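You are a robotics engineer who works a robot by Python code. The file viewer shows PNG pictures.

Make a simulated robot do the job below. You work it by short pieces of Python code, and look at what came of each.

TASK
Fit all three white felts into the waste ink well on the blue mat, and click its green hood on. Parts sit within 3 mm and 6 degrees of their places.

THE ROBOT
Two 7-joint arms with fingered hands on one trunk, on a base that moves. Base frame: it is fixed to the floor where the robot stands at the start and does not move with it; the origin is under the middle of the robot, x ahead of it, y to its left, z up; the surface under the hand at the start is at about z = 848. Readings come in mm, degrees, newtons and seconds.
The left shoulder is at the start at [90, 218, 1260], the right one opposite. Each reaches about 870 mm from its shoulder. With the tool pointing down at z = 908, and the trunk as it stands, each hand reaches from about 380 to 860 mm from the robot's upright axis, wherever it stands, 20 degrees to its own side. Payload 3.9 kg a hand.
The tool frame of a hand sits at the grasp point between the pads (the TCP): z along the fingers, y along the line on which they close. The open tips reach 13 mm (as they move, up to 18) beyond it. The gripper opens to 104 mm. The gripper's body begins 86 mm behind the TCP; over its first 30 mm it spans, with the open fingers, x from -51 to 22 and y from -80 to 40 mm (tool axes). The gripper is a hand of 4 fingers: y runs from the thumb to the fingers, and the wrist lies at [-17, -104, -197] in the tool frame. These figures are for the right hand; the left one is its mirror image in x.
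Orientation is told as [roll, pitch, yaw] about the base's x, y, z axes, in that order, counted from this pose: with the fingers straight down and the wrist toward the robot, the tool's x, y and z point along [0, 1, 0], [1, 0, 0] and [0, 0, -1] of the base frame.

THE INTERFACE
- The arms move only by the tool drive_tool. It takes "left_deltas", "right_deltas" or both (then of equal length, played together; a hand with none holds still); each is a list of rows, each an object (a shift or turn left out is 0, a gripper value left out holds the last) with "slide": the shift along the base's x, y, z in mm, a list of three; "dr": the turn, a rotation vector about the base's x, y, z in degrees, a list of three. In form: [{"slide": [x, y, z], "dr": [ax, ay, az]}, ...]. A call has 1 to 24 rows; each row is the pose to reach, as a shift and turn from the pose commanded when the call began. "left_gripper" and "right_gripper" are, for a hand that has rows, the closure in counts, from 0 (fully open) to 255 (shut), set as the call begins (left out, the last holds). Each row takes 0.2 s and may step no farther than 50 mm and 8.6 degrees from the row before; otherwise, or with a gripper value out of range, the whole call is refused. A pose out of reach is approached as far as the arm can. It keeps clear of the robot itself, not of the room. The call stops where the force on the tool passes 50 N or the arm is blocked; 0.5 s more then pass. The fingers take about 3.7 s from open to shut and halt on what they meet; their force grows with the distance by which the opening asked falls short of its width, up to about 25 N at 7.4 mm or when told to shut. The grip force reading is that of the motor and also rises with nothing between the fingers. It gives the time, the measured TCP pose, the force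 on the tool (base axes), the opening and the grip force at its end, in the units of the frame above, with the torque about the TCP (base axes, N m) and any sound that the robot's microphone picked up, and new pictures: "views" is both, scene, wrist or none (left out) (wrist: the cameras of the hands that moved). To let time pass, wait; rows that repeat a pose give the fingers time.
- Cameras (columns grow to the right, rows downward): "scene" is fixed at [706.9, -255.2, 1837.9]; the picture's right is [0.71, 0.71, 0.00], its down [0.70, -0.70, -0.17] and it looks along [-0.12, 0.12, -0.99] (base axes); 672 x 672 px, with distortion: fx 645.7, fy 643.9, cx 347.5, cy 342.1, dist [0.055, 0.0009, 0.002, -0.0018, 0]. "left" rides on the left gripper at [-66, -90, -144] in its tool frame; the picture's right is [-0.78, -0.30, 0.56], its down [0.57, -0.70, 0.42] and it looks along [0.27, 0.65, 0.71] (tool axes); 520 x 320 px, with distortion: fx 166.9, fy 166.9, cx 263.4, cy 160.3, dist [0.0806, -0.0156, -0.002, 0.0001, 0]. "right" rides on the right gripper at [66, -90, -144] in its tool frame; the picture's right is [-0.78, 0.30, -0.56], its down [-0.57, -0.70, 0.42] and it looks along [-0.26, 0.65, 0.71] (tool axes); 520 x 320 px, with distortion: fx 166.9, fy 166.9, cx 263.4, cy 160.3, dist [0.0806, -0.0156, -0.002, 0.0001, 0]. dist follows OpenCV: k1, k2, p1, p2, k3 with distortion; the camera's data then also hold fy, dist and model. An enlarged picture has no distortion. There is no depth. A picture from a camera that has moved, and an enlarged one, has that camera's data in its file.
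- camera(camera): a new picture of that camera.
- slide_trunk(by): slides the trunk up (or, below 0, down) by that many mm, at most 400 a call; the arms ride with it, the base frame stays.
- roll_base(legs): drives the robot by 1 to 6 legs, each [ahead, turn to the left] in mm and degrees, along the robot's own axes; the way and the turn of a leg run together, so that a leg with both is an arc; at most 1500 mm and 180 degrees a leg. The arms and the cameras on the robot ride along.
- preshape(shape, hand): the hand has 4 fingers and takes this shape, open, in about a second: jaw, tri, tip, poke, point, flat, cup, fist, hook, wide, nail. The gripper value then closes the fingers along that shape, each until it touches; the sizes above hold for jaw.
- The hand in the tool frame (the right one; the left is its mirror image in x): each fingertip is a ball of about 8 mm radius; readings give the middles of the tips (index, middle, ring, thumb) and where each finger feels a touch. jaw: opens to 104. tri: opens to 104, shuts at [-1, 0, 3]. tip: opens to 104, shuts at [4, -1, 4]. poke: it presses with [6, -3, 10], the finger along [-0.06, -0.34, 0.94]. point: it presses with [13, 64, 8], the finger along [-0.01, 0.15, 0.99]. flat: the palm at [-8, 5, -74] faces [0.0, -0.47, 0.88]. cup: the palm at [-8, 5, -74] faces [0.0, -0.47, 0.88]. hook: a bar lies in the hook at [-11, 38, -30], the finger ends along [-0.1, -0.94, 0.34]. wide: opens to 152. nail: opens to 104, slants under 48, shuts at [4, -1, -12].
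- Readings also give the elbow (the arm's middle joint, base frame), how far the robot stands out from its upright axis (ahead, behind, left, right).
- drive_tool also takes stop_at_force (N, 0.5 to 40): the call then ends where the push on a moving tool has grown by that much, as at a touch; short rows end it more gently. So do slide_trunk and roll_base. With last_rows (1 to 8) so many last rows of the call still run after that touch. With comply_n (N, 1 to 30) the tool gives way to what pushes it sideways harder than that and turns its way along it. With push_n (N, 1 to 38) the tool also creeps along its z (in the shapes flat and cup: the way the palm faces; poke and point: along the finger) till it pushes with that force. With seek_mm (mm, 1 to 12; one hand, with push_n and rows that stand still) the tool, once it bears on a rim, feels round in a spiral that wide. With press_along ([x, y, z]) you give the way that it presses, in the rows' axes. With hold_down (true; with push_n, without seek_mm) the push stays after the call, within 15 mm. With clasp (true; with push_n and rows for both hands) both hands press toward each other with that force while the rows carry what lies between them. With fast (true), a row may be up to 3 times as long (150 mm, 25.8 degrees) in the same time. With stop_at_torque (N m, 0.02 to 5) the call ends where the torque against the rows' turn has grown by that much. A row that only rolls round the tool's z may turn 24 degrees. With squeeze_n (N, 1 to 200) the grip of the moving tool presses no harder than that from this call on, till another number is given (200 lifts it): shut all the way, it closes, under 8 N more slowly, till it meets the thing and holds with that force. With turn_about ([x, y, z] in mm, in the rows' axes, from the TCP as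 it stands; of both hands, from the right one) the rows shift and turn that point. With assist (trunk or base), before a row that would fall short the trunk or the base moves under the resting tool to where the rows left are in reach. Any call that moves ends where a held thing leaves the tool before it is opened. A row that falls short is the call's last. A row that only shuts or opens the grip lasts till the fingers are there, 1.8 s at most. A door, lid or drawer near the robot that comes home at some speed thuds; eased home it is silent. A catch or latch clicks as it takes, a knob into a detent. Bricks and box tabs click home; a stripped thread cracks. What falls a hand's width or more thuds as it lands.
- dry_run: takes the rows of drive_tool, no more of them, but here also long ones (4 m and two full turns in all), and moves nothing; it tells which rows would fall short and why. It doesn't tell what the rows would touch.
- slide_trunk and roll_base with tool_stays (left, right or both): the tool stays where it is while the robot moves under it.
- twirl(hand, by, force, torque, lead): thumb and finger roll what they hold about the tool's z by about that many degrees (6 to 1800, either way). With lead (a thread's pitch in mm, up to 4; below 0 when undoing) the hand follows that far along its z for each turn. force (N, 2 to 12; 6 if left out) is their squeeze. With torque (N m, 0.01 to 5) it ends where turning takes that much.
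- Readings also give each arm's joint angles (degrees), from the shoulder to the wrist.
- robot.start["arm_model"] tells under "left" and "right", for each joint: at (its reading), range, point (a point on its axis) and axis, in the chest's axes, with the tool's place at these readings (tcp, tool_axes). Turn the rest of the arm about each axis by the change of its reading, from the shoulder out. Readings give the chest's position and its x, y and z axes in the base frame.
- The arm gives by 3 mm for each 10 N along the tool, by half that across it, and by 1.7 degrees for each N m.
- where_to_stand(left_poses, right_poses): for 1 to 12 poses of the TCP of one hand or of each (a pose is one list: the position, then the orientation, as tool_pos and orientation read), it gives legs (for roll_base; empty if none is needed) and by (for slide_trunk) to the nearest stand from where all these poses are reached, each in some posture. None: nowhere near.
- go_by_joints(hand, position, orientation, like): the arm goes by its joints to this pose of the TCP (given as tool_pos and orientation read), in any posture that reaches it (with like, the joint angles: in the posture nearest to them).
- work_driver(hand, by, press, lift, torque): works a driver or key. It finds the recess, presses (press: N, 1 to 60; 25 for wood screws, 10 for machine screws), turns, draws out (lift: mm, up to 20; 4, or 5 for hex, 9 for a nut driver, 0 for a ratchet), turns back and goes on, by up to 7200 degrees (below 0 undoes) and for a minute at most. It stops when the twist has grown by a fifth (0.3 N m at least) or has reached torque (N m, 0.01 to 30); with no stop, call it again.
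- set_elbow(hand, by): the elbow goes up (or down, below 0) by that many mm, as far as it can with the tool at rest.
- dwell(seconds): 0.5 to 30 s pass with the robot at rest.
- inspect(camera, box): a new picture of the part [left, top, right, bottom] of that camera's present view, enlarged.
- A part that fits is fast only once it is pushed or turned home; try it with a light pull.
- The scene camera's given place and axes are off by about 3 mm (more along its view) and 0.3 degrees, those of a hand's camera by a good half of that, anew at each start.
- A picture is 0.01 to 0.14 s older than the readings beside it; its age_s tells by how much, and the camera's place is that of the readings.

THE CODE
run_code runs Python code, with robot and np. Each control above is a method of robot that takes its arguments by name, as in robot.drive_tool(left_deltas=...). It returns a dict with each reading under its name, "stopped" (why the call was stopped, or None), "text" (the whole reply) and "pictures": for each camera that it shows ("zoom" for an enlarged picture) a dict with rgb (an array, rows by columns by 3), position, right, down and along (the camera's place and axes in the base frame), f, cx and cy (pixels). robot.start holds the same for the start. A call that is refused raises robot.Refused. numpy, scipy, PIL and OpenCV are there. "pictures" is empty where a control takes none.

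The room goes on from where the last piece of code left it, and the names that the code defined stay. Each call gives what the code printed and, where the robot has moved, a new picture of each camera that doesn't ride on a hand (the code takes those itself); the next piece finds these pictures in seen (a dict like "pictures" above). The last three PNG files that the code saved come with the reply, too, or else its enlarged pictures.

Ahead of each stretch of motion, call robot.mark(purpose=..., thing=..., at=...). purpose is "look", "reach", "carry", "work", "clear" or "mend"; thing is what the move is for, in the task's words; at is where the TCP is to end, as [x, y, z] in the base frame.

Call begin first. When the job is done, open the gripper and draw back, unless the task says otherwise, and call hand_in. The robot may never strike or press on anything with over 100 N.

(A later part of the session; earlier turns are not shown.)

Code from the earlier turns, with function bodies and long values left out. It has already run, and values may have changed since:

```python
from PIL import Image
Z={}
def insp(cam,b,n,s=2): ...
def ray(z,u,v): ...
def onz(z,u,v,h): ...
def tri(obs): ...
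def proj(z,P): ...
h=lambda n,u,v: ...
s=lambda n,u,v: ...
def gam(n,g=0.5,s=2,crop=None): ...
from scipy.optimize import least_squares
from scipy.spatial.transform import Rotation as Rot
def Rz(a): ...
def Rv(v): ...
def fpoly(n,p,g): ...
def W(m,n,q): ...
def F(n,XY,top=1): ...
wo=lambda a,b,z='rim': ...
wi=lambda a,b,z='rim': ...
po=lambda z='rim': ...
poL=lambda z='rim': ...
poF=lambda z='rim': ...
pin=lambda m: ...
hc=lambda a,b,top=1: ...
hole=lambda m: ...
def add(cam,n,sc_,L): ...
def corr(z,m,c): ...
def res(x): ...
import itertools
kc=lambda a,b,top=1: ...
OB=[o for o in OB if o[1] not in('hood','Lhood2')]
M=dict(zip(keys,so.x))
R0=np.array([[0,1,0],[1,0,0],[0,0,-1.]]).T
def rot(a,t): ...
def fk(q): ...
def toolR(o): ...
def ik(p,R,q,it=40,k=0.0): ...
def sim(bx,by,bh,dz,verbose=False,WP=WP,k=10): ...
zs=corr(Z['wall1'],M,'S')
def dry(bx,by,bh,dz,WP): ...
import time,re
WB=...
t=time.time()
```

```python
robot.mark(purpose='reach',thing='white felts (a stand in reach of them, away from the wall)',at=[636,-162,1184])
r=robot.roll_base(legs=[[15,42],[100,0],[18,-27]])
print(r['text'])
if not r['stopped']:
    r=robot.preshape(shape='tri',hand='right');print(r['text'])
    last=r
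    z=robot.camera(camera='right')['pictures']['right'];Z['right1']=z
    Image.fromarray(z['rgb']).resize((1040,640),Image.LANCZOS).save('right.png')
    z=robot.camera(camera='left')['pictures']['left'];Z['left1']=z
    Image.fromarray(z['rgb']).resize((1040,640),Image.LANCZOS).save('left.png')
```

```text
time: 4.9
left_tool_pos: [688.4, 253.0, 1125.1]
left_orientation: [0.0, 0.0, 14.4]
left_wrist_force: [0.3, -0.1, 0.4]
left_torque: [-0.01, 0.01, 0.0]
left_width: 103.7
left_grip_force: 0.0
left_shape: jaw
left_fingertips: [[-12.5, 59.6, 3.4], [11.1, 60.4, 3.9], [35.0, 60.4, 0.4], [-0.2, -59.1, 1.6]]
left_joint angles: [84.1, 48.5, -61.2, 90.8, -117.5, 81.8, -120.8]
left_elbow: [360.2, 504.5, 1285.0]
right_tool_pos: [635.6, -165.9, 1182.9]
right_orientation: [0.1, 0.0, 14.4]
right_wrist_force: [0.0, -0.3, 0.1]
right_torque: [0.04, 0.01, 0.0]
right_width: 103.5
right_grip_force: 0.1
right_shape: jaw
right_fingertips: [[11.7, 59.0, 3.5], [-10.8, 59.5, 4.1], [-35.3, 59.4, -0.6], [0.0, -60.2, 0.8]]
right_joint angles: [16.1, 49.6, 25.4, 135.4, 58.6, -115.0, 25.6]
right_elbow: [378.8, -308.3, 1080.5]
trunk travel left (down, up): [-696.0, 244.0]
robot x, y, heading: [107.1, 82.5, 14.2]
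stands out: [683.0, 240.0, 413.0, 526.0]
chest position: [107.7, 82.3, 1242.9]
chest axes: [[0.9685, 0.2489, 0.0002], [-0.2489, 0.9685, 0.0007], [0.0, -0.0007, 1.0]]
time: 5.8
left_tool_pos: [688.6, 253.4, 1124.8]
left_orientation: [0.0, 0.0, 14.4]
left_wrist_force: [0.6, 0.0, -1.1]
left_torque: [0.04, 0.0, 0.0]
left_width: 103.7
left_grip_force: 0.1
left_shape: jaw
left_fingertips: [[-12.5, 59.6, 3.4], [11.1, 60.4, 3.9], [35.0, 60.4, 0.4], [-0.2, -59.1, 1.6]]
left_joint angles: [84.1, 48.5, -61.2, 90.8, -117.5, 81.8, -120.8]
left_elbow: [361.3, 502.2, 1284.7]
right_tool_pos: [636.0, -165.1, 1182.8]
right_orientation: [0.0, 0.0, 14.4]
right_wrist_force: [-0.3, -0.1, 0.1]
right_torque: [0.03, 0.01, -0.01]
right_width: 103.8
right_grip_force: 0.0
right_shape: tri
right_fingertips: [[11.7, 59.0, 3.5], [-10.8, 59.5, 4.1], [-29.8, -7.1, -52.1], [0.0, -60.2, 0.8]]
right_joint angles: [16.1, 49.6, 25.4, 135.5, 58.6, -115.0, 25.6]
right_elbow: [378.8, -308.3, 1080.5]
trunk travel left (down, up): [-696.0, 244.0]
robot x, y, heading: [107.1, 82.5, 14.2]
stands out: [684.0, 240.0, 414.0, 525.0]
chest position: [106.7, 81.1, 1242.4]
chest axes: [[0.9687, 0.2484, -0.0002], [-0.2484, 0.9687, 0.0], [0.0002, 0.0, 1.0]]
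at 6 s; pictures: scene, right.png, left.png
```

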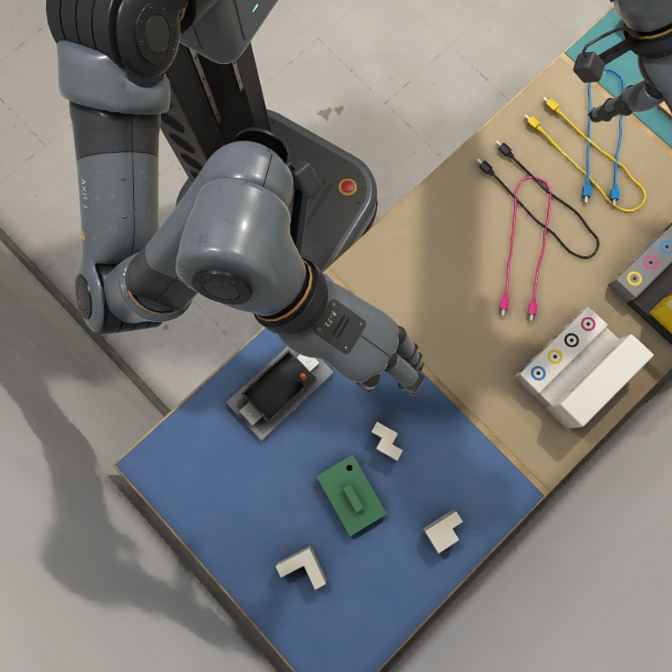

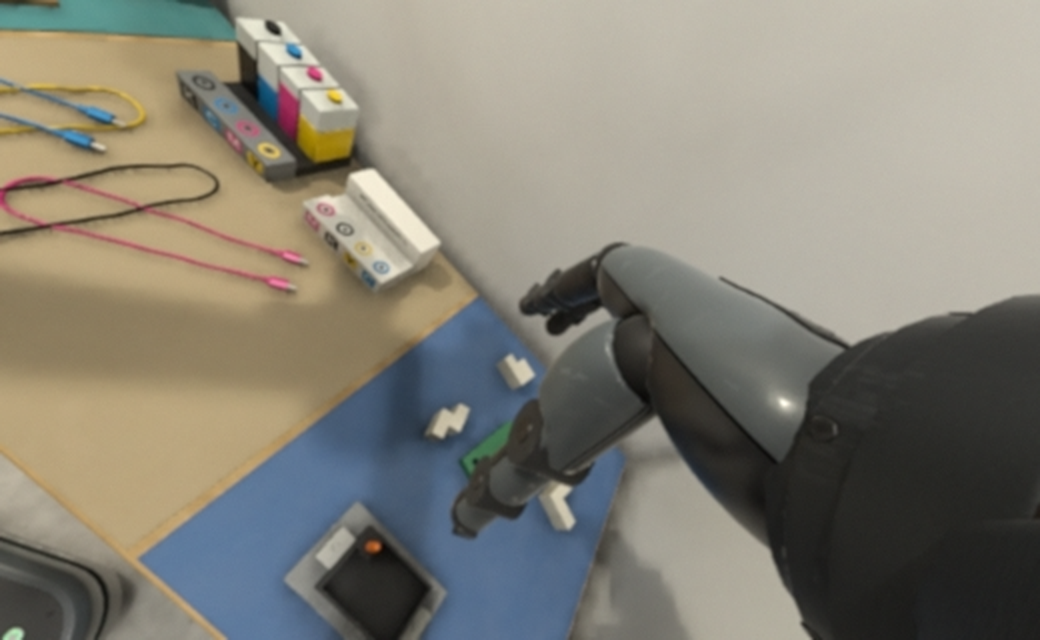

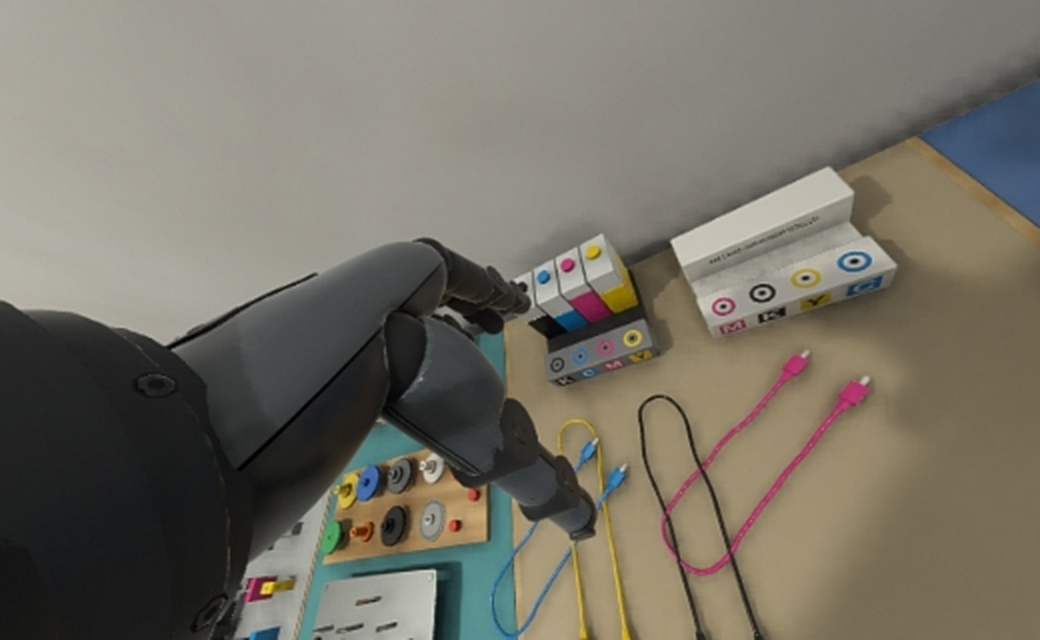

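```python
from scipy.ndimage import map_coordinates,gaussian_filter
from PIL import ImageDraw
def rect(a,b,x=0,y=0): return np.array([(a,b),(-a,b),(-a,-b),(a,-b)],float)+[x,y]
def prisms(m,k):
    # (polygon CCW, z0, z1, rounding, sign) in the part's own frame
    if k in 'ZPV': return [(fpoly(k,m['p'],m['g']),0,m['H'],.8,1)]
    if k=='H': return [(rect(m['HW'],m['HL']),0,m['HH'],0.,1),(rect(m['kW'],m['kL'],m['kx'],m['ky']),m['HH'],m['HH']+m['kH'],1.2,1)]
    a,b=m['WW']-m['t'],m['WL']-m['ty']
    return [(rect(m['WW'],m['WL']),m['plate'],m['rim'],.4,1),(np.array([(m['pox'],b),(-a,b),(-a,-b),(a,-b),(a,m['poy']),(m['pox'],m['poy'])]),m['flo'],m['rim'],.4,-1)]
UP=np.array([0,0,1.])
def edges(m,k):
    E=[]
    for j,(Q,z0,z1,r,sg) in enumerate(prisms(m,k)):
        D=np.roll(Q,-1,0)-Q;D/=np.linalg.norm(D,axis=1)[:,None];N=np.c_[D[:,1],-D[:,0],np.zeros(len(Q))]*sg
        for i in range(len(Q)):
            a,b=Q[i],Q[(i+1)%len(Q)]
            E.append(([*a,z1],[*b,z1],N[i],UP,r,'t'))
            if sg>0 and j==0 and k!='W': E.append(([*a,z0],[*b,z0],N[i],-UP,r,'b'))
            if sg<0: E.append(([*a,z0],[*b,z0],N[i],UP,0,'f'))
            if (D[i-1,0]*D[i,1]-D[i-1,1]*D[i,0])*sg>0: E.append(([*a,z0],[*a,z1],N[i-1],N[i],r,'v'))
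    return E
ST={};PICS={};MEAS={}
def station(n,r):
    ST[n]=(np.array(r['right_tool_pos']),toolR(r['right_orientation']),np.array(r['right_fingertips']))
    for k in range(6): M.setdefault(f'n{n}_{k}',0.)
def toolpose(m,st):
    p,R,_=ST[st];v=np.array([m[f'n{st}_{k}'] for k in range(6)]);return p+v[:3],Rv(v[3:])@R
def pose(m,o,st):
    if o=='W': return np.array([m['Wx'],m['Wy'],0]),Rz(m['Wa'])
    if len(o)==1: return np.array([m[o+'x'],m[o+'y'],m['tz']]),Rz(m[o+'a'])
    if o[1]=='w':
        return W(m,'W',[m[o+'x'],m[o+'y'],(m['rim'] if o[0]=='H' else m['flo'])+m.get(o+'z',0)]),Rz(m['Wa']+m[o+'a'])
    p,R=toolpose(m,st);v=np.array([m[o+'_'+str(k)] for k in range(6)]);p0,Rr=HELD[o]
    return p+R@(v[:3]+Rv(v[3:])@p0),R@Rv(v[3:])@Rr
HELD={}
def cam(m,n):
    c,st,objs=PICS[n];z=Z[n]
    if c!='R': return corr(z,m,c)
    p,R,_=ST[st];p2,R2=toolpose(m,st);Rm=Rv([m['R3'],m['R4'],m['R5']]);y=dict(z)
    y['position']=p2+R2@(R.T@(z['position']-p)+[m['R0'],m['R1'],m['R2']])
    for k in('right','down','along'): y[k]=R2@Rm@R.T@z[k]
    return y
def inpoly(Q,P):
    x,y=P[...,0],P[...,1];c=np.zeros(x.shape,bool)
    for i in range(len(Q)):
        a,b=Q[i-1],Q[i]
        if abs(a[1]-b[1])>1e-6: c^=((a[1]>y)!=(b[1]>y))&(x<(b[0]-a[0])*(y-a[1])/(b[1]-a[1])+a[0])
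    return c
def solid(m,n,P):
    c,st,objs=PICS[n];s=np.zeros(P.shape[:-1],bool)
    for o in objs:
        p,R=pose(m,o,st);L=(P-p)@R;t=np.zeros_like(s)
        for Q,z0,z1,r,sg in prisms(m,o[0]):
            i=inpoly(Q,L)&(L[...,2]>z0)&(L[...,2]<z1)
            t=(t|i) if sg>0 else (t&~i)
        if o=='W':
            t|=(np.hypot(L[...,0]-m['pinx'],L[...,1]-m['piny'])<5.5)&(L[...,2]<m['pinz']+1)&(L[...,2]>m['rim'])
        s|=t
    if st in ST:
        p,R=toolpose(m,st);L=(P-p)@R;T=ST[st][2]
        for a,b,rr in[(T[0],np.array([13,T[0,1]*.4+35,-40]),11),(T[1],np.array([-11,T[1,1]*.4+35,-40]),11),(T[3],np.array([0,T[3,1]*.3-30,-55]),13)]:
            d=b-a;t=np.clip((L-a)@d/(d@d),0,1);s|=np.linalg.norm(L-a-t[...,None]*d,axis=-1)<rr+3*t
    return s
def samples(m,n,step=2.):
    c,st,objs=PICS[n];z=cam(m,n);out=[];Hh,Ww=z['rgb'].shape[:2]
    for o in objs:
        p,R=pose(m,o,st);eye=R.T@(z['position']-p)
        for ei,(a,b,n1,n2,r,kind) in enumerate(edges(m,o[0])):
            a=np.array(a);b=np.array(b);L=np.linalg.norm(b-a);d=(b-a)/L;v=eye-(a+b)/2;v/=np.linalg.norm(v)
            f1,f2=n1@v,n2@v
            if f1<=0 and f2<=0 or (kind=='f' and f1<.2): continue
            if f1>0 and f2>0:
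                if min(f1,f2)<.12: continue
                off=-r*(n1+n2)*(1-.707);w=.5
            else:
                mm=np.cross(d,v);mm/=np.linalg.norm(mm);mm*=np.sign(mm@(n1+n2));off=-r*(n1+n2)+r*mm;w=1. if (kind!='b' or o in HELD) else .5
            S=np.linspace(2,L-2,max(2,int((L-4)/step)+1))/L
            P=(a+S[:,None]*(b-a)+off)@R.T+p
            if ((P-z['position'])@z['along']).min()<20: continue
            uv=proj(z,P);ok=(uv[:,0]>4)&(uv[:,0]<Ww-5)&(uv[:,1]>4)&(uv[:,1]<Hh-5)
            if not ok.any(): continue
            P0=(a+S[:,None]*(b-a)+.2*(n1+n2))@R.T+p;V=z['position']-P0;V/=np.linalg.norm(V,axis=1)[:,None]
            ok&=~solid(m,n,P0[:,None]+V[:,None]*np.arange(.7,110,.7)[None,:,None]).any(1)
            t=proj(z,P+R@d*.1)-uv;t/=np.linalg.norm(t,axis=1)[:,None]
            for i in np.where(ok)[0]: out.append((o,ei,S[i],off,w,uv[i],np.array([-t[i,1],t[i,0]]),z['f']/((P[i]-z['position'])@z['along'])))
    return out
def measure(m,n,rng=1.2):
    im=gaussian_filter(255*(Z[n]['rgb']/255.)**.8,(.9,.9,0));out=[]
    for key,g in itertools.groupby(samples(m,n),lambda a:a[:2]):
        g=list(g);rows=[]
        for o,ei,s_,off,w,uv,nn,ppm in g:
            k=max(2.,(rng[o] if isinstance(rng,dict) else rng)*ppm);T=np.arange(-k,k+.01,.25);tt=np.array([nn[1],-nn[0]])
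            pts=uv+T[:,None,None]*nn+np.linspace(-.8,.8,5)[None,:,None]*ppm*tt-.5
            pr=np.stack([map_coordinates(im[...,c],[pts[...,1],pts[...,0]],order=1,mode='nearest').mean(1) for c in range(3)],1)
            G=gaussian_filter(np.linalg.norm(np.gradient(pr,.25,axis=0),axis=1),2);i=np.argmax(G*np.exp(-.4*(T/k)**2))
            while 0<i<len(G)-1 and max(G[i-1],G[i+1])>G[i]: i+=1 if G[i+1]>G[i-1] else -1
            if 0<i<len(G)-1 and G[i]>3: rows.append((o,ei,s_,off,w*min(1,G[i]/8),uv+T[i]*nn))
        out+=rows
    z=Z[n];MEAS[n]={}
    for o in PICS[n][2]:
        a=[x for x in out if x[0]==o]
        if a:
            uv=np.array([x[5] for x in a])
            MEAS[n][o]=(np.array([x[1] for x in a]),np.array([x[2] for x in a]),np.array([x[3] for x in a]),np.array([x[4] for x in a]),np.c_[(uv-[z['cx'],z['cy']])/z['f'],np.ones(len(a))],uv)
_EC={}
DIM=dict(Z=['p','g','H'],P=['p','g','H'],V=['p','g','H'],H=['HW','HL','HH','kW','kL','kx','ky','kH'],W=['WW','WL','t','ty','plate','rim','flo','pox','poy'])
def ends(m,k):
    key=(k,)+tuple(m[x] for x in DIM[k])
    if key not in _EC:
        if len(_EC)>500: _EC.clear()
        E=edges(m,k);_EC[key]=(np.array([e[0] for e in E]),np.array([e[1] for e in E]))
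    return _EC[key]
def eres(m,n):
    z=cam(m,n);C=np.array([z['right'],z['down'],z['along']]);out={}
    for o,(ei,s_,off,w,q,uv) in MEAS[n].items():
        p,R=pose(m,o,PICS[n][1]);A,B=ends(m,o[0]);a,b=A[ei],B[ei]
        P=(a+s_[:,None]*(b-a)+off)@R.T+p;nn=np.cross((b-a)@R.T,q@C);nn/=np.linalg.norm(nn,axis=1)[:,None]
        out[o]=(((P-z['position'])*nn).sum(1),w)
    return out
PRI={'tz':(848,1.5)}
for c,sp,sa in(('S',2.5,.3),('L',1.8,.18),('R',1.8,.18)):
    for k in range(6): PRI[c+str(k)]=(0,sp if k<3 else sa)
PRI['S2']=(0,5)
def fit(free,pics,extra=None):
    x0=np.array([M[k] for k in free])
    pr=np.array([PRI.get(k,(0,.35 if int(k[-1])<3 else .05) if k[0]=='n' else (M[k],10)) for k in free])
    def f(x):
        m={**M,**dict(zip(free,x))};r=[(x-pr[:,0])/pr[:,1]]
        for n in pics:
            for e,w in eres(m,n).values(): r.append(np.sign(e)*.2*np.sqrt(np.log1p((e/.2)**2))*w/.3)
        if extra: r.append(extra(m))
        return np.concatenate(r)
    so=least_squares(lambda d:f(x0+d),np.zeros(len(x0)),max_nfev=15);M.update(zip(free,x0+so.x))
    return dict(zip(free,np.sqrt(np.diag(np.linalg.inv(so.jac.T@so.jac)))))
def show(n,s=2,g=.7,name=None):
    z=Z[n];im=Image.fromarray((255*(z['rgb']/255.)**g).astype(np.uint8));im=im.resize((im.width*s,im.height*s),Image.LANCZOS);d=ImageDraw.Draw(im)
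    for a in samples(M,n): u,v=a[5]*s-.5;d.ellipse([u-1,v-1,u+1,v+1],fill=(255,0,0))
    im.save((name or n)+'.png')
def pm(ks,sd=None): print({k:(round(float(M[k]),2) if sd is None else (round(float(M[k]),2),round(float(sd[k]),2))) for k in ks})
def zoomon(camn,P,n,c,st,objs,mrg=4,minw=86):
    z=robot.camera(camera=camn)['pictures'][camn];uv=proj(z,P);Hh,Ww=z['rgb'].shape[:2]
    lo=uv.min(0)-mrg;hi=uv.max(0)+mrg;ce=(lo+hi)/2;hw=np.maximum((hi-lo)/2,[minw/2,minw/2*Hh/Ww])
    b=[int(max(0,ce[0]-hw[0])),int(max(0,ce[1]-hw[1])),int(min(Ww,ce[0]+hw[0])),int(min(Hh,ce[1]+hw[1]))]
    Z[n]=robot.inspect(camera=camn,box=b)['pictures']['zoom'];PICS[n]=(c,st,objs)
def pts(o,st=None):
    p,R=pose(M,o,st);A,B=ends(M,o[0]);return A@R.T+p
station('s0',robot.start);station('s1',last)
ALL=['W','Z','P','V','H']
for n in['S','P','V','hood','well2']: PICS[n]=('S',None,ALL)
for n in['LV','LPS','Lhood2','Lw4']: PICS[n]=('L',None,ALL)
for n in['Rwell2','Rw3']: PICS[n]=('R','s0',ALL)
v=R0.T@[M['R0'],M['R1'],M['R2']];w=R0.T@[M['R3'],M['R4'],M['R5']]
M.update({f'R{i}':x for i,x in enumerate([*v,*w])})
zoomon('right',pts('W'),'s1W','R','s1',['W'])
zoomon('right',np.r_[pts('Z'),pts('P')],'s1ZP','R','s1',['Z','P'])
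show('s1W');show('s1ZP');show('well2')
```

```text
at 6 s; pictures: s1W.png, s1ZP.png, well2.png
```

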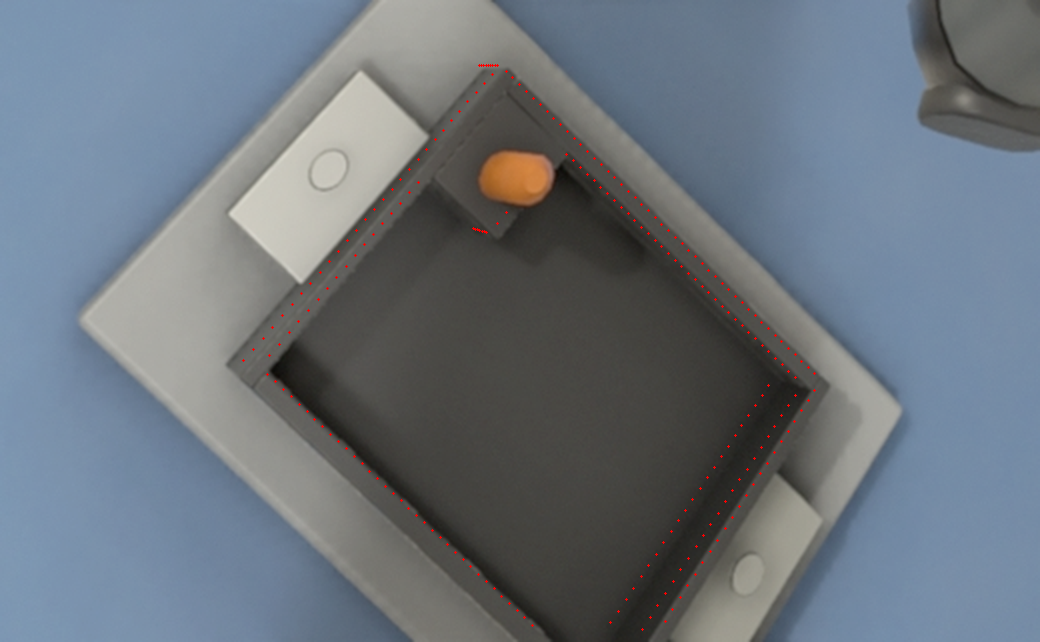

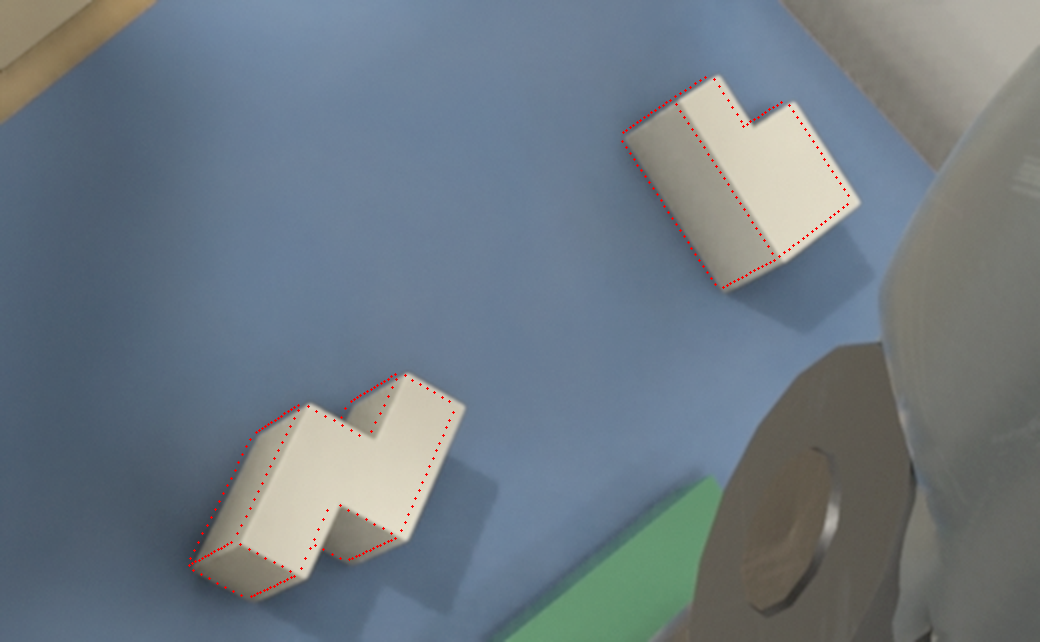

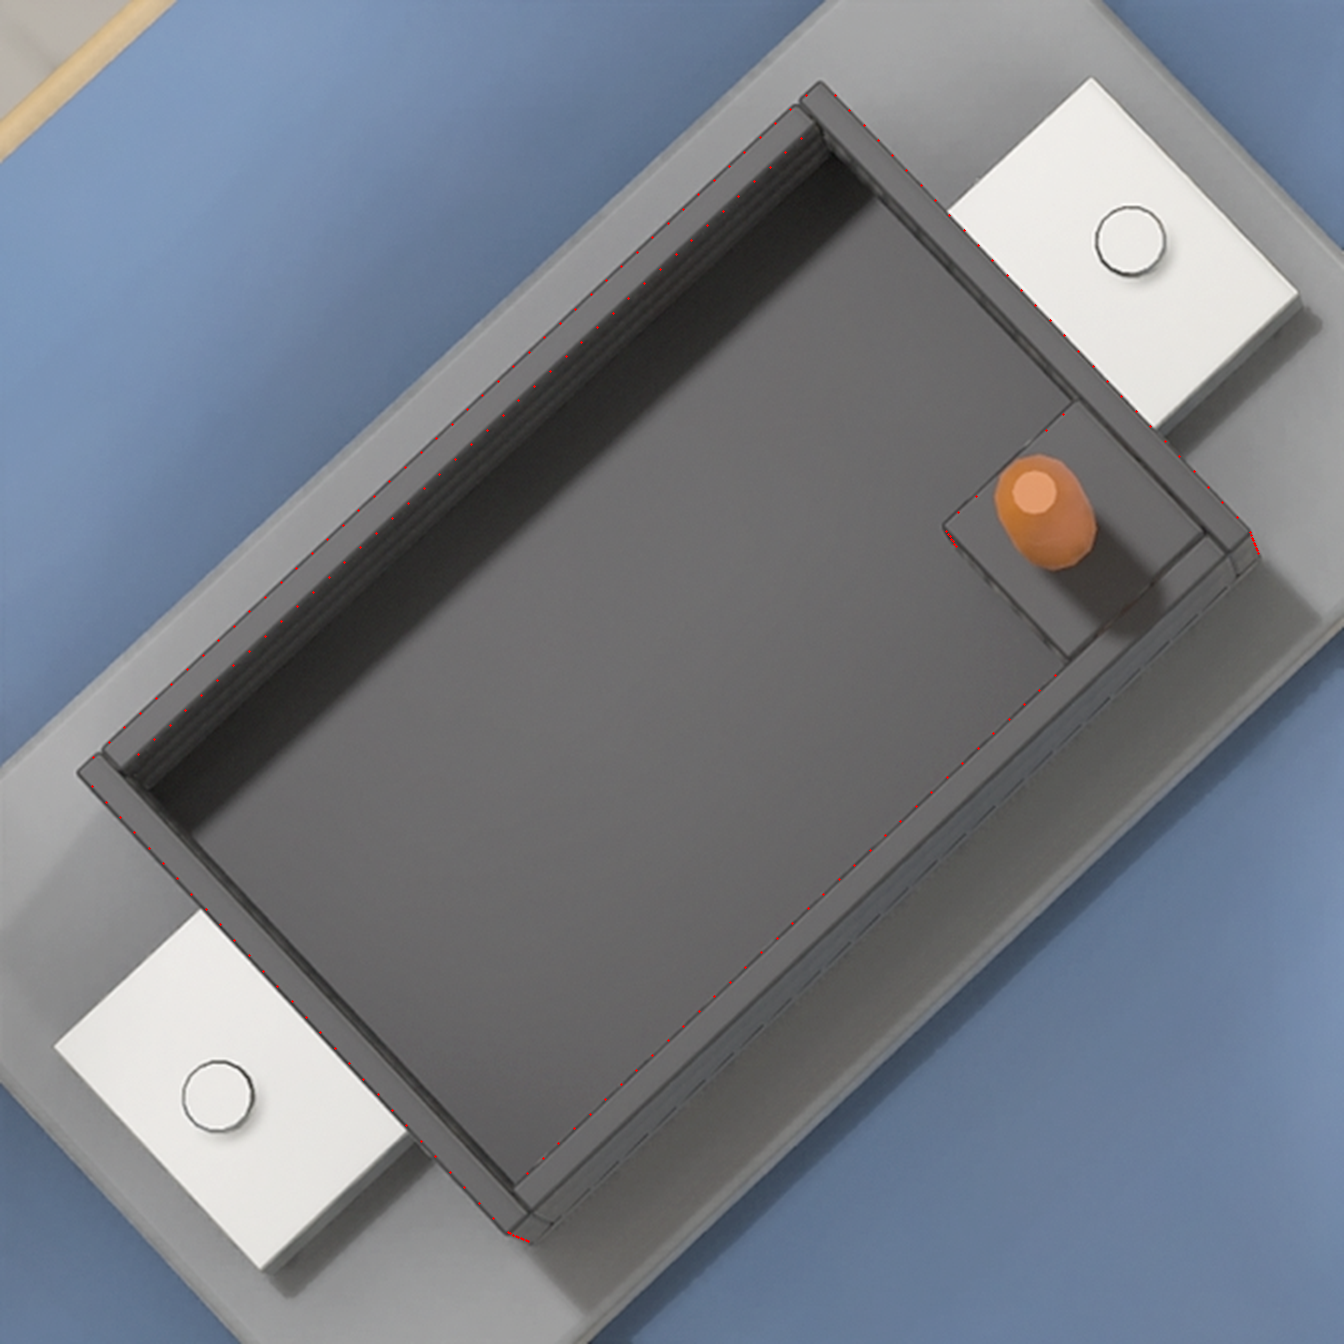

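```python
def wl(P): return Rz(M['Wa']).T@(np.array(P)-[M['Wx'],M['Wy'],0])
for a,b in [((1091,78),(94,172)),((1298,293),(225,54)),((55,1047),(825,626)),((262,1270),(921,500))]:
    t_=tri([(cam(M,'well2'),a[0]/2,a[1]/2),(cam(M,'Rw3'),b[0]/2,b[1]/2)]);print(wl(t_[0]),t_[1])
M.update(tabw=14.,tabl=67.,tabz=865.)
_pr=prisms
def prisms(m,k):
    o=_pr(m,k)
    if k=='W':
        for s_ in(1,-1): o.append((rect(m['tabw'],(m['tabl']-m['WL']+1)/2,0,s_*(m['tabl']+m['WL']-1)/2),m['plate'],m['tabz'],.3,1))
    return o
DIM['W']+=['tabw','tabl','tabz']
def manual(m):
    r=[];cs={}
    for c,n,f,u,v in OB2:
        if n not in cs: cs[n]=cam(m,n)
        z=cs[n];P=f(m);r+=list((proj(z,P)[0]-[u,v])*((P-z['position'])@z['along'])/z['f']/0.25)
    return np.array(r)
PICS['Lw3']=('L',None,['W'])
OB2=[o for o in OB if o[1] in('well2','Rw3','Lw3','Lw4') or o[2] is hole]
OB2+=[('R','s1W',pin,537/2,180/2),('R','s1W',wi(-1,1),272/2,371/2),('R','s1W',wi(1,-1),810/2,392/2),('R','s1W',po(),499/2,239/2)]
```

```text
[-14.76  68.24 863.1 ] [0.1, 0.1]
[ 14.54  68.45 862.9 ] [0.2, 0.2]
[-14.54 -68.08 863.  ] [0.1, 0.1]
[ 14.87 -68.37 862.7 ] [0.2, 0.2]
at 6 s; pictures: none, as the robot has not moved
```

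```python
M.update(tabw=14.7,tabl=68.3,tabz=863.)
CAMK=[c+str(k) for c in 'SLR' for k in range(6)]
POSK=[o+k for o in ALL for k in 'xya']+['tz']
DIMK=DIM['Z']+DIM['H']+DIM['W']+['pinx','piny','pinz','hox','hoy']
NK=lambda *s:[f'n{n}_{k}' for n in s for k in range(6)]
USE=[n for n in PICS if n!='Lw3']
def rep(pics):
    print({n:{o:(len(e),round(float(np.median(abs(e))),2)) for o,(e,w) in eres(M,n).items()} for n in pics})
t=time.time()
for rg in(1.6,.8):
    for n in USE: measure(M,n,rg if n.startswith('s1') else .8)
    sd=fit(CAMK+POSK+DIMK+NK('s0','s1'),USE,manual);print(time.time()-t)
pm(CAMK+POSK+DIMK,sd);rep(USE)
```

```text
5.44244384765625
11.066972970962524
{'S0': (-3.31, 1.61), 'S1': (0.63, 1.7), 'S2': (-2.1, 1.8), 'S3': (0.22, 0.09), 'S4': (-0.03, 0.09), 'S5': (-0.01, 0.09), 'L0': (2.36, 1.08), 'L1': (-0.67, 1.07), 'L2': (-2.3, 1.01), 'L3': (-0.0, 0.03), 'L4': (0.01, 0.04), 'L5': (-0.04, 0.09), 'R0': (1.03, 1.15), 'R1': (0.05, 1.1), 'R2': (-2.02, 1.06), 'R3': (-0.21, 0.06), 'R4': (0.02, 0.07), 'R5': (0.04, 0.09), 'Wx': (561.26, 1.18), 'Wy': (-252.68, 1.19), 'Wa': (-1.23, 0.1), 'Zx': (739.52, 1.33), 'Zy': (-222.89, 1.26), 'Za': (15.79, 0.12), 'Px': (890.65, 1.56), 'Py': (-229.65, 1.39), 'Pa': (-13.6, 0.14), 'Vx': (770.11, 1.49), 'Vy': (-432.03, 1.49), 'Va': (161.35, 0.15), 'Hx': (749.98, 1.38), 'Hy': (-288.46, 1.32), 'Ha': (75.32, 0.1), 'tz': (848.37, 1.1), 'p': (17.95, 0.05), 'g': (0.43, 0.03), 'H': (31.57, 0.12), 'HW': (30.97, 0.07), 'HL': (48.9, 0.11), 'HH': (17.7, 0.12), 'kW': (6.0, 0.08), 'kL': (19.75, 0.18), 'kx': (0.37, 0.09), 'ky': (-5.32, 0.22), 'kH': (10.01, 0.35), 'WW': (30.4, 0.07), 'WL': (48.32, 0.1), 't': (3.19, 0.04), 'ty': (3.21, 0.04), 'plate': (857.14, 1.14), 'rim': (877.99, 1.07), 'flo': (860.98, 1.1), 'pox': (9.5, 0.07), 'poy': (27.21, 0.09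), 'tabw': (14.91, 0.06), 'tabl': (68.43, 0.15), 'tabz': (864.17, 1.1), 'pinx': (17.02, 0.12), 'piny': (35.01, 0.15), 'pinz': (906.45, 1.1), 'hox': (16.89, 0.16), 'hoy': (34.93, 0.21)}
{'S': {'Z': (102, 0.04), 'H': (7, 0.02)}, 'P': {'P': (131, 0.05)}, 'V': {'V': (124, 0.03)}, 'hood': {'Z': (52, 0.07), 'V': (9, 0.07), 'H': (193, 0.02)}, 'well2': {'W': (278, 0.11)}, 'LV': {'V': (187, 0.05)}, 'LPS': {'Z': (165, 0.03), 'P': (137, 0.07), 'H': (201, 0.02)}, 'Lhood2': {'Z': (42, 0.06), 'H': (264, 0.02)}, 'Lw4': {'W': (143, 0.1), 'Z': (6, 0.11)}, 'Rwell2': {'W': (375, 0.08), 'H': (71, 0.14)}, 'Rw3': {'W': (378, 0.06)}, 's1W': {'W': (261, 0.09)}, 's1ZP': {'Z': (169, 0.08), 'P': (134, 0.08)}}
at 6 s; pictures: none, as the robot has not moved
```

```python
def cnt(w): return int(round(255*(1-w/104)))
def brief(r):
    print('stopped:',r['stopped']);print({k[6:]:r[k] for k in r if k.startswith('right_')},r['time'],r.get('chest position'))
    for k in r:
        if not k.startswith(('right_','left_','chest','trunk','robot x','stands')) and k not in('stopped','text','time','pictures'): print('>>',k,r[k])
def rows_for(p0,Ra,p1,rv,n,via=None,rwin=(0,1),ease=.3):
    # smooth path: Bezier through control points, turn rv (deg, rotation vector) spread over rwin
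    def prof(t):
        t=np.clip(t,0,1);a=ease;v=1/(1-a)
        return v*t*t/(2*a) if t<a else (1-v*(1-t)**2/(2*a) if t>1-a else v*(t-a/2))
    C=[np.array(p0,float)]+[np.array(v,float) for v in (via or [])]+[np.array(p1,float)]
    def bez(u):
        Q=C
        while len(Q)>1: Q=[a+(b-a)*u for a,b in zip(Q,Q[1:])]
        return Q[0]
    U=np.linspace(0,1,201);B=np.array([bez(u) for u in U]);S=np.r_[0,np.cumsum(np.linalg.norm(np.diff(B,axis=0),axis=1))]
    out=[]
    for i in range(1,n+1):
        t=i/n;u=np.interp(prof(t)*S[-1],S,U) if S[-1]>1e-6 else 1
        out.append({'slide':(bez(u)-C[0]).round(3).tolist(),'dr':(np.array(rv)*prof((t-rwin[0])/(rwin[1]-rwin[0]))).round(3).tolist()})
    return out
def here(): return np.array(last['right_tool_pos']),toolR(last['right_orientation'])
def drive(rows,**k):
    global last
    last=robot.drive_tool(right_deltas=rows,**k);brief(last);return last
def rvto(Ra,Rb): return np.degrees(Rot.from_matrix(Rb@Ra.T).as_rotvec())
def full(n='right'):
    z=robot.camera(camera='right')['pictures']['right'];Z[n]=z
    Image.fromarray(z['rgb']).resize((1040,640),Image.LANCZOS).save(n+'.png')
gV=W(M,'V',[-14,-2*M['p'],912]);print(gV)
p,R=here();rows=rows_for(p,R,gV,rvto(R,toolR([0,0,M['Va']+90])),21,via=[[760,-350,980]],ease=.25)
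d=robot.dry_run(right_deltas=rows);print(d['text'])
if 'every row' in d['text']:
    robot.mark(purpose='reach',thing='V-shaped white felt',at=[*gV[:2].round(1),882])
    drive(rows,right_gripper=cnt(34));station('s2',last)
    zoomon('right',pts('V'),'s2V','R','s2',['V']);show('s2V');full()
```

```text
[ 794.85 -402.5   912.  ]
every row is in reach
right fingertips at the last pose, as now bent (base frame): [[787.0, -463.0, 909.0], [765.0, -456.0, 908.0], [768.0, -387.0, 964.0], [814.0, -346.0, 911.0]]
stopped: None
{'tool_pos': [794.9, -403.8, 912.9], 'orientation': [-0.1, 0.2, -108.6], 'wrist_force': [0.6, 0.8, 0.4], 'torque': [-0.02, 0.0, 0.0], 'width': 31.2, 'grip_force': 0.1, 'shape': 'tri', 'fingertips': [[9.8, 25.2, 3.8], [-10.9, 24.1, 4.1], [-30.0, -6.7, -54.4], [0.0, -26.4, 3.0]], 'joint angles': [40.1, 47.1, -18.0, 44.4, 17.1, -99.3, 109.8], 'elbow': [467.7, -245.8, 1117.7]} 10.5 [106.7, 81.0, 1242.2]
>> right joints allow a turn about the tool's z of [10.0, -150.0]
at 11 s; pictures: scene, s2V.png, right.png
```

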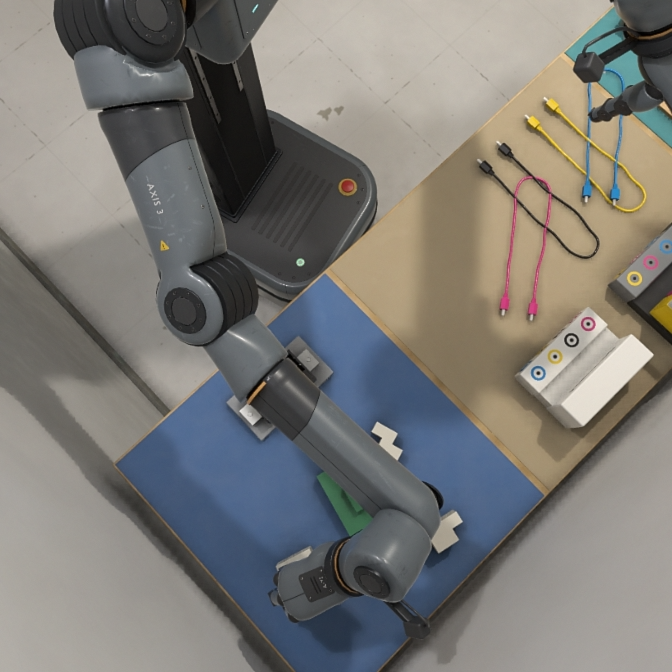

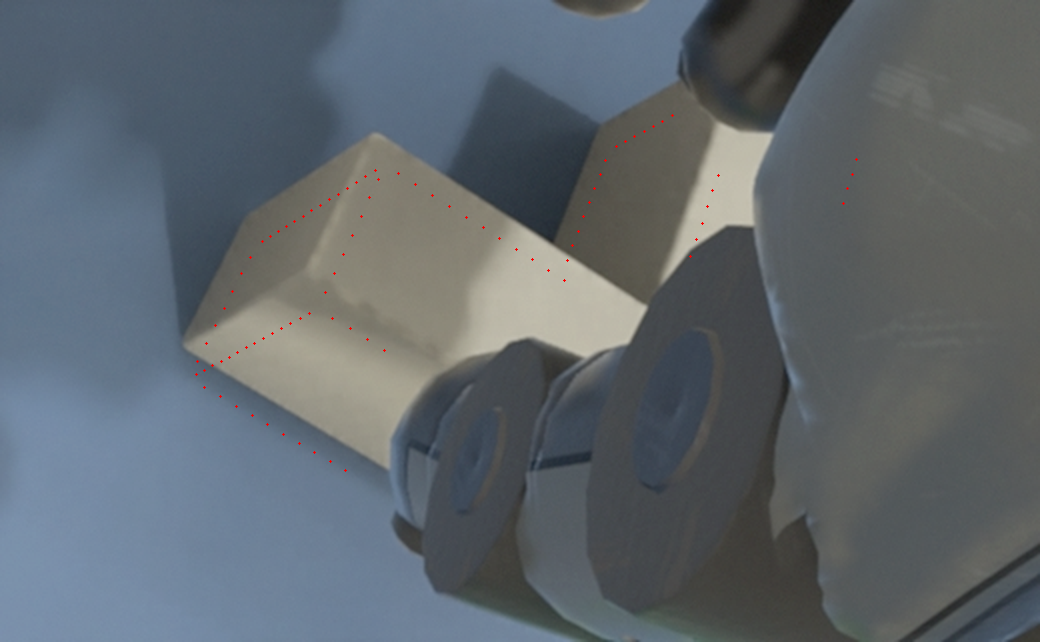

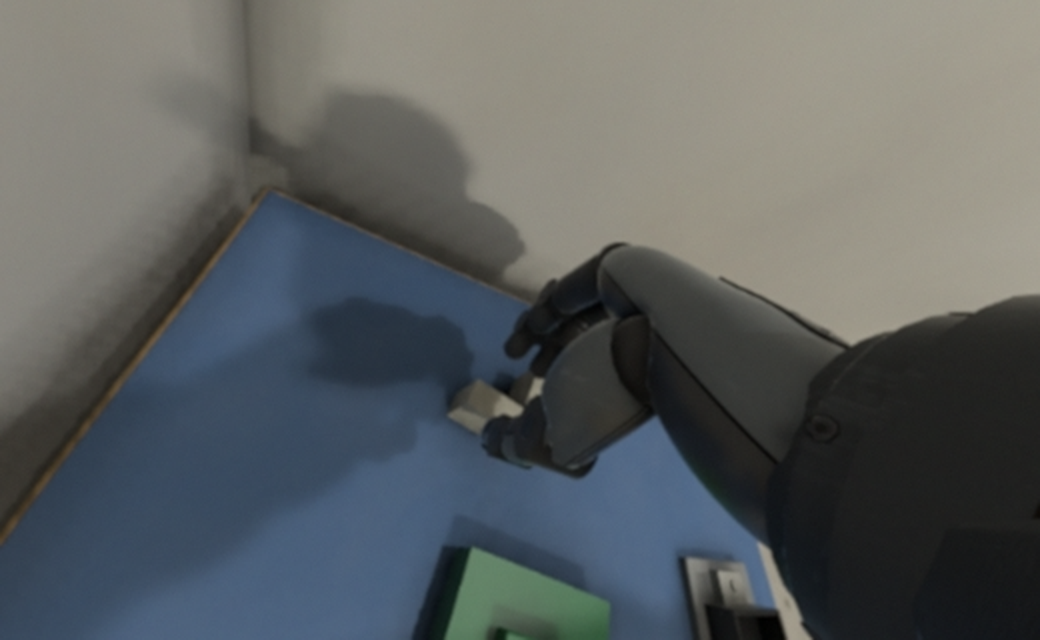

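```python
Z['s2H']=robot.inspect(camera='right',box=[205,258,315,320])['pictures']['zoom'];PICS['s2H']=('R','s2',['H'])
Z['s2W']=robot.inspect(camera='right',box=[320,265,406,320])['pictures']['zoom'];PICS['s2W']=('R','s2',['W'])
print({k:v for k,v in Z['s2V'].items() if k!='rgb'})
for n,st in [('s2V','s2'),('s1W','s1'),('Rw3','s0')]:
    p,R,_=ST[st];print(R.T@(Z[n]['position']-p),np.round(R.T@Z[n]['along'],4).tolist())
show('s2H');show('s2W')
Z['s2S']=robot.inspect(camera='scene',box=[250,525,362,637])['pictures']['zoom'];PICS['s2S']=('S',None,['V'])
def showtips(n,st,s=1):
    z=cam(M,n);p,R=toolpose(M,st);P=ST[st][2]@R.T+p;uv=proj(z,P)
    im=Image.open(n+'.png');d=ImageDraw.Draw(im);s=im.width/z['rgb'].shape[1]
    for (u,v),q in zip(uv*s,P):
        r=8*z['f']/((q-z['position'])@z['along'])*s;d.ellipse([u-r,v-r,u+r,v+r],outline=(0,255,0))
    im.save(n+'.png')
show('s2S');showtips('s2S','s2')
```

```text
{'position': array([ 885.8, -339.6, 1056.2]), 'right': array([-0.83, -0.04,  0.56]), 'down': array([-0.32,  0.85, -0.42]), 'along': array([-0.46, -0.53, -0.72]), 'f': 1016.5, 'cx': 334.1, 'cy': -112.0, 'age_s': 0.042}
[  65.43  -90.34 -143.1 ] [-0.2647, 0.6488, 0.7134]
[  65.04  -90.47 -143.6 ] [-0.2646, 0.6472, 0.7149]
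[  66.95  -91.   -141.98] [-0.2644, 0.6477, 0.7145]
at 11 s; pictures: s2H.png, s2W.png, s2S.png
```

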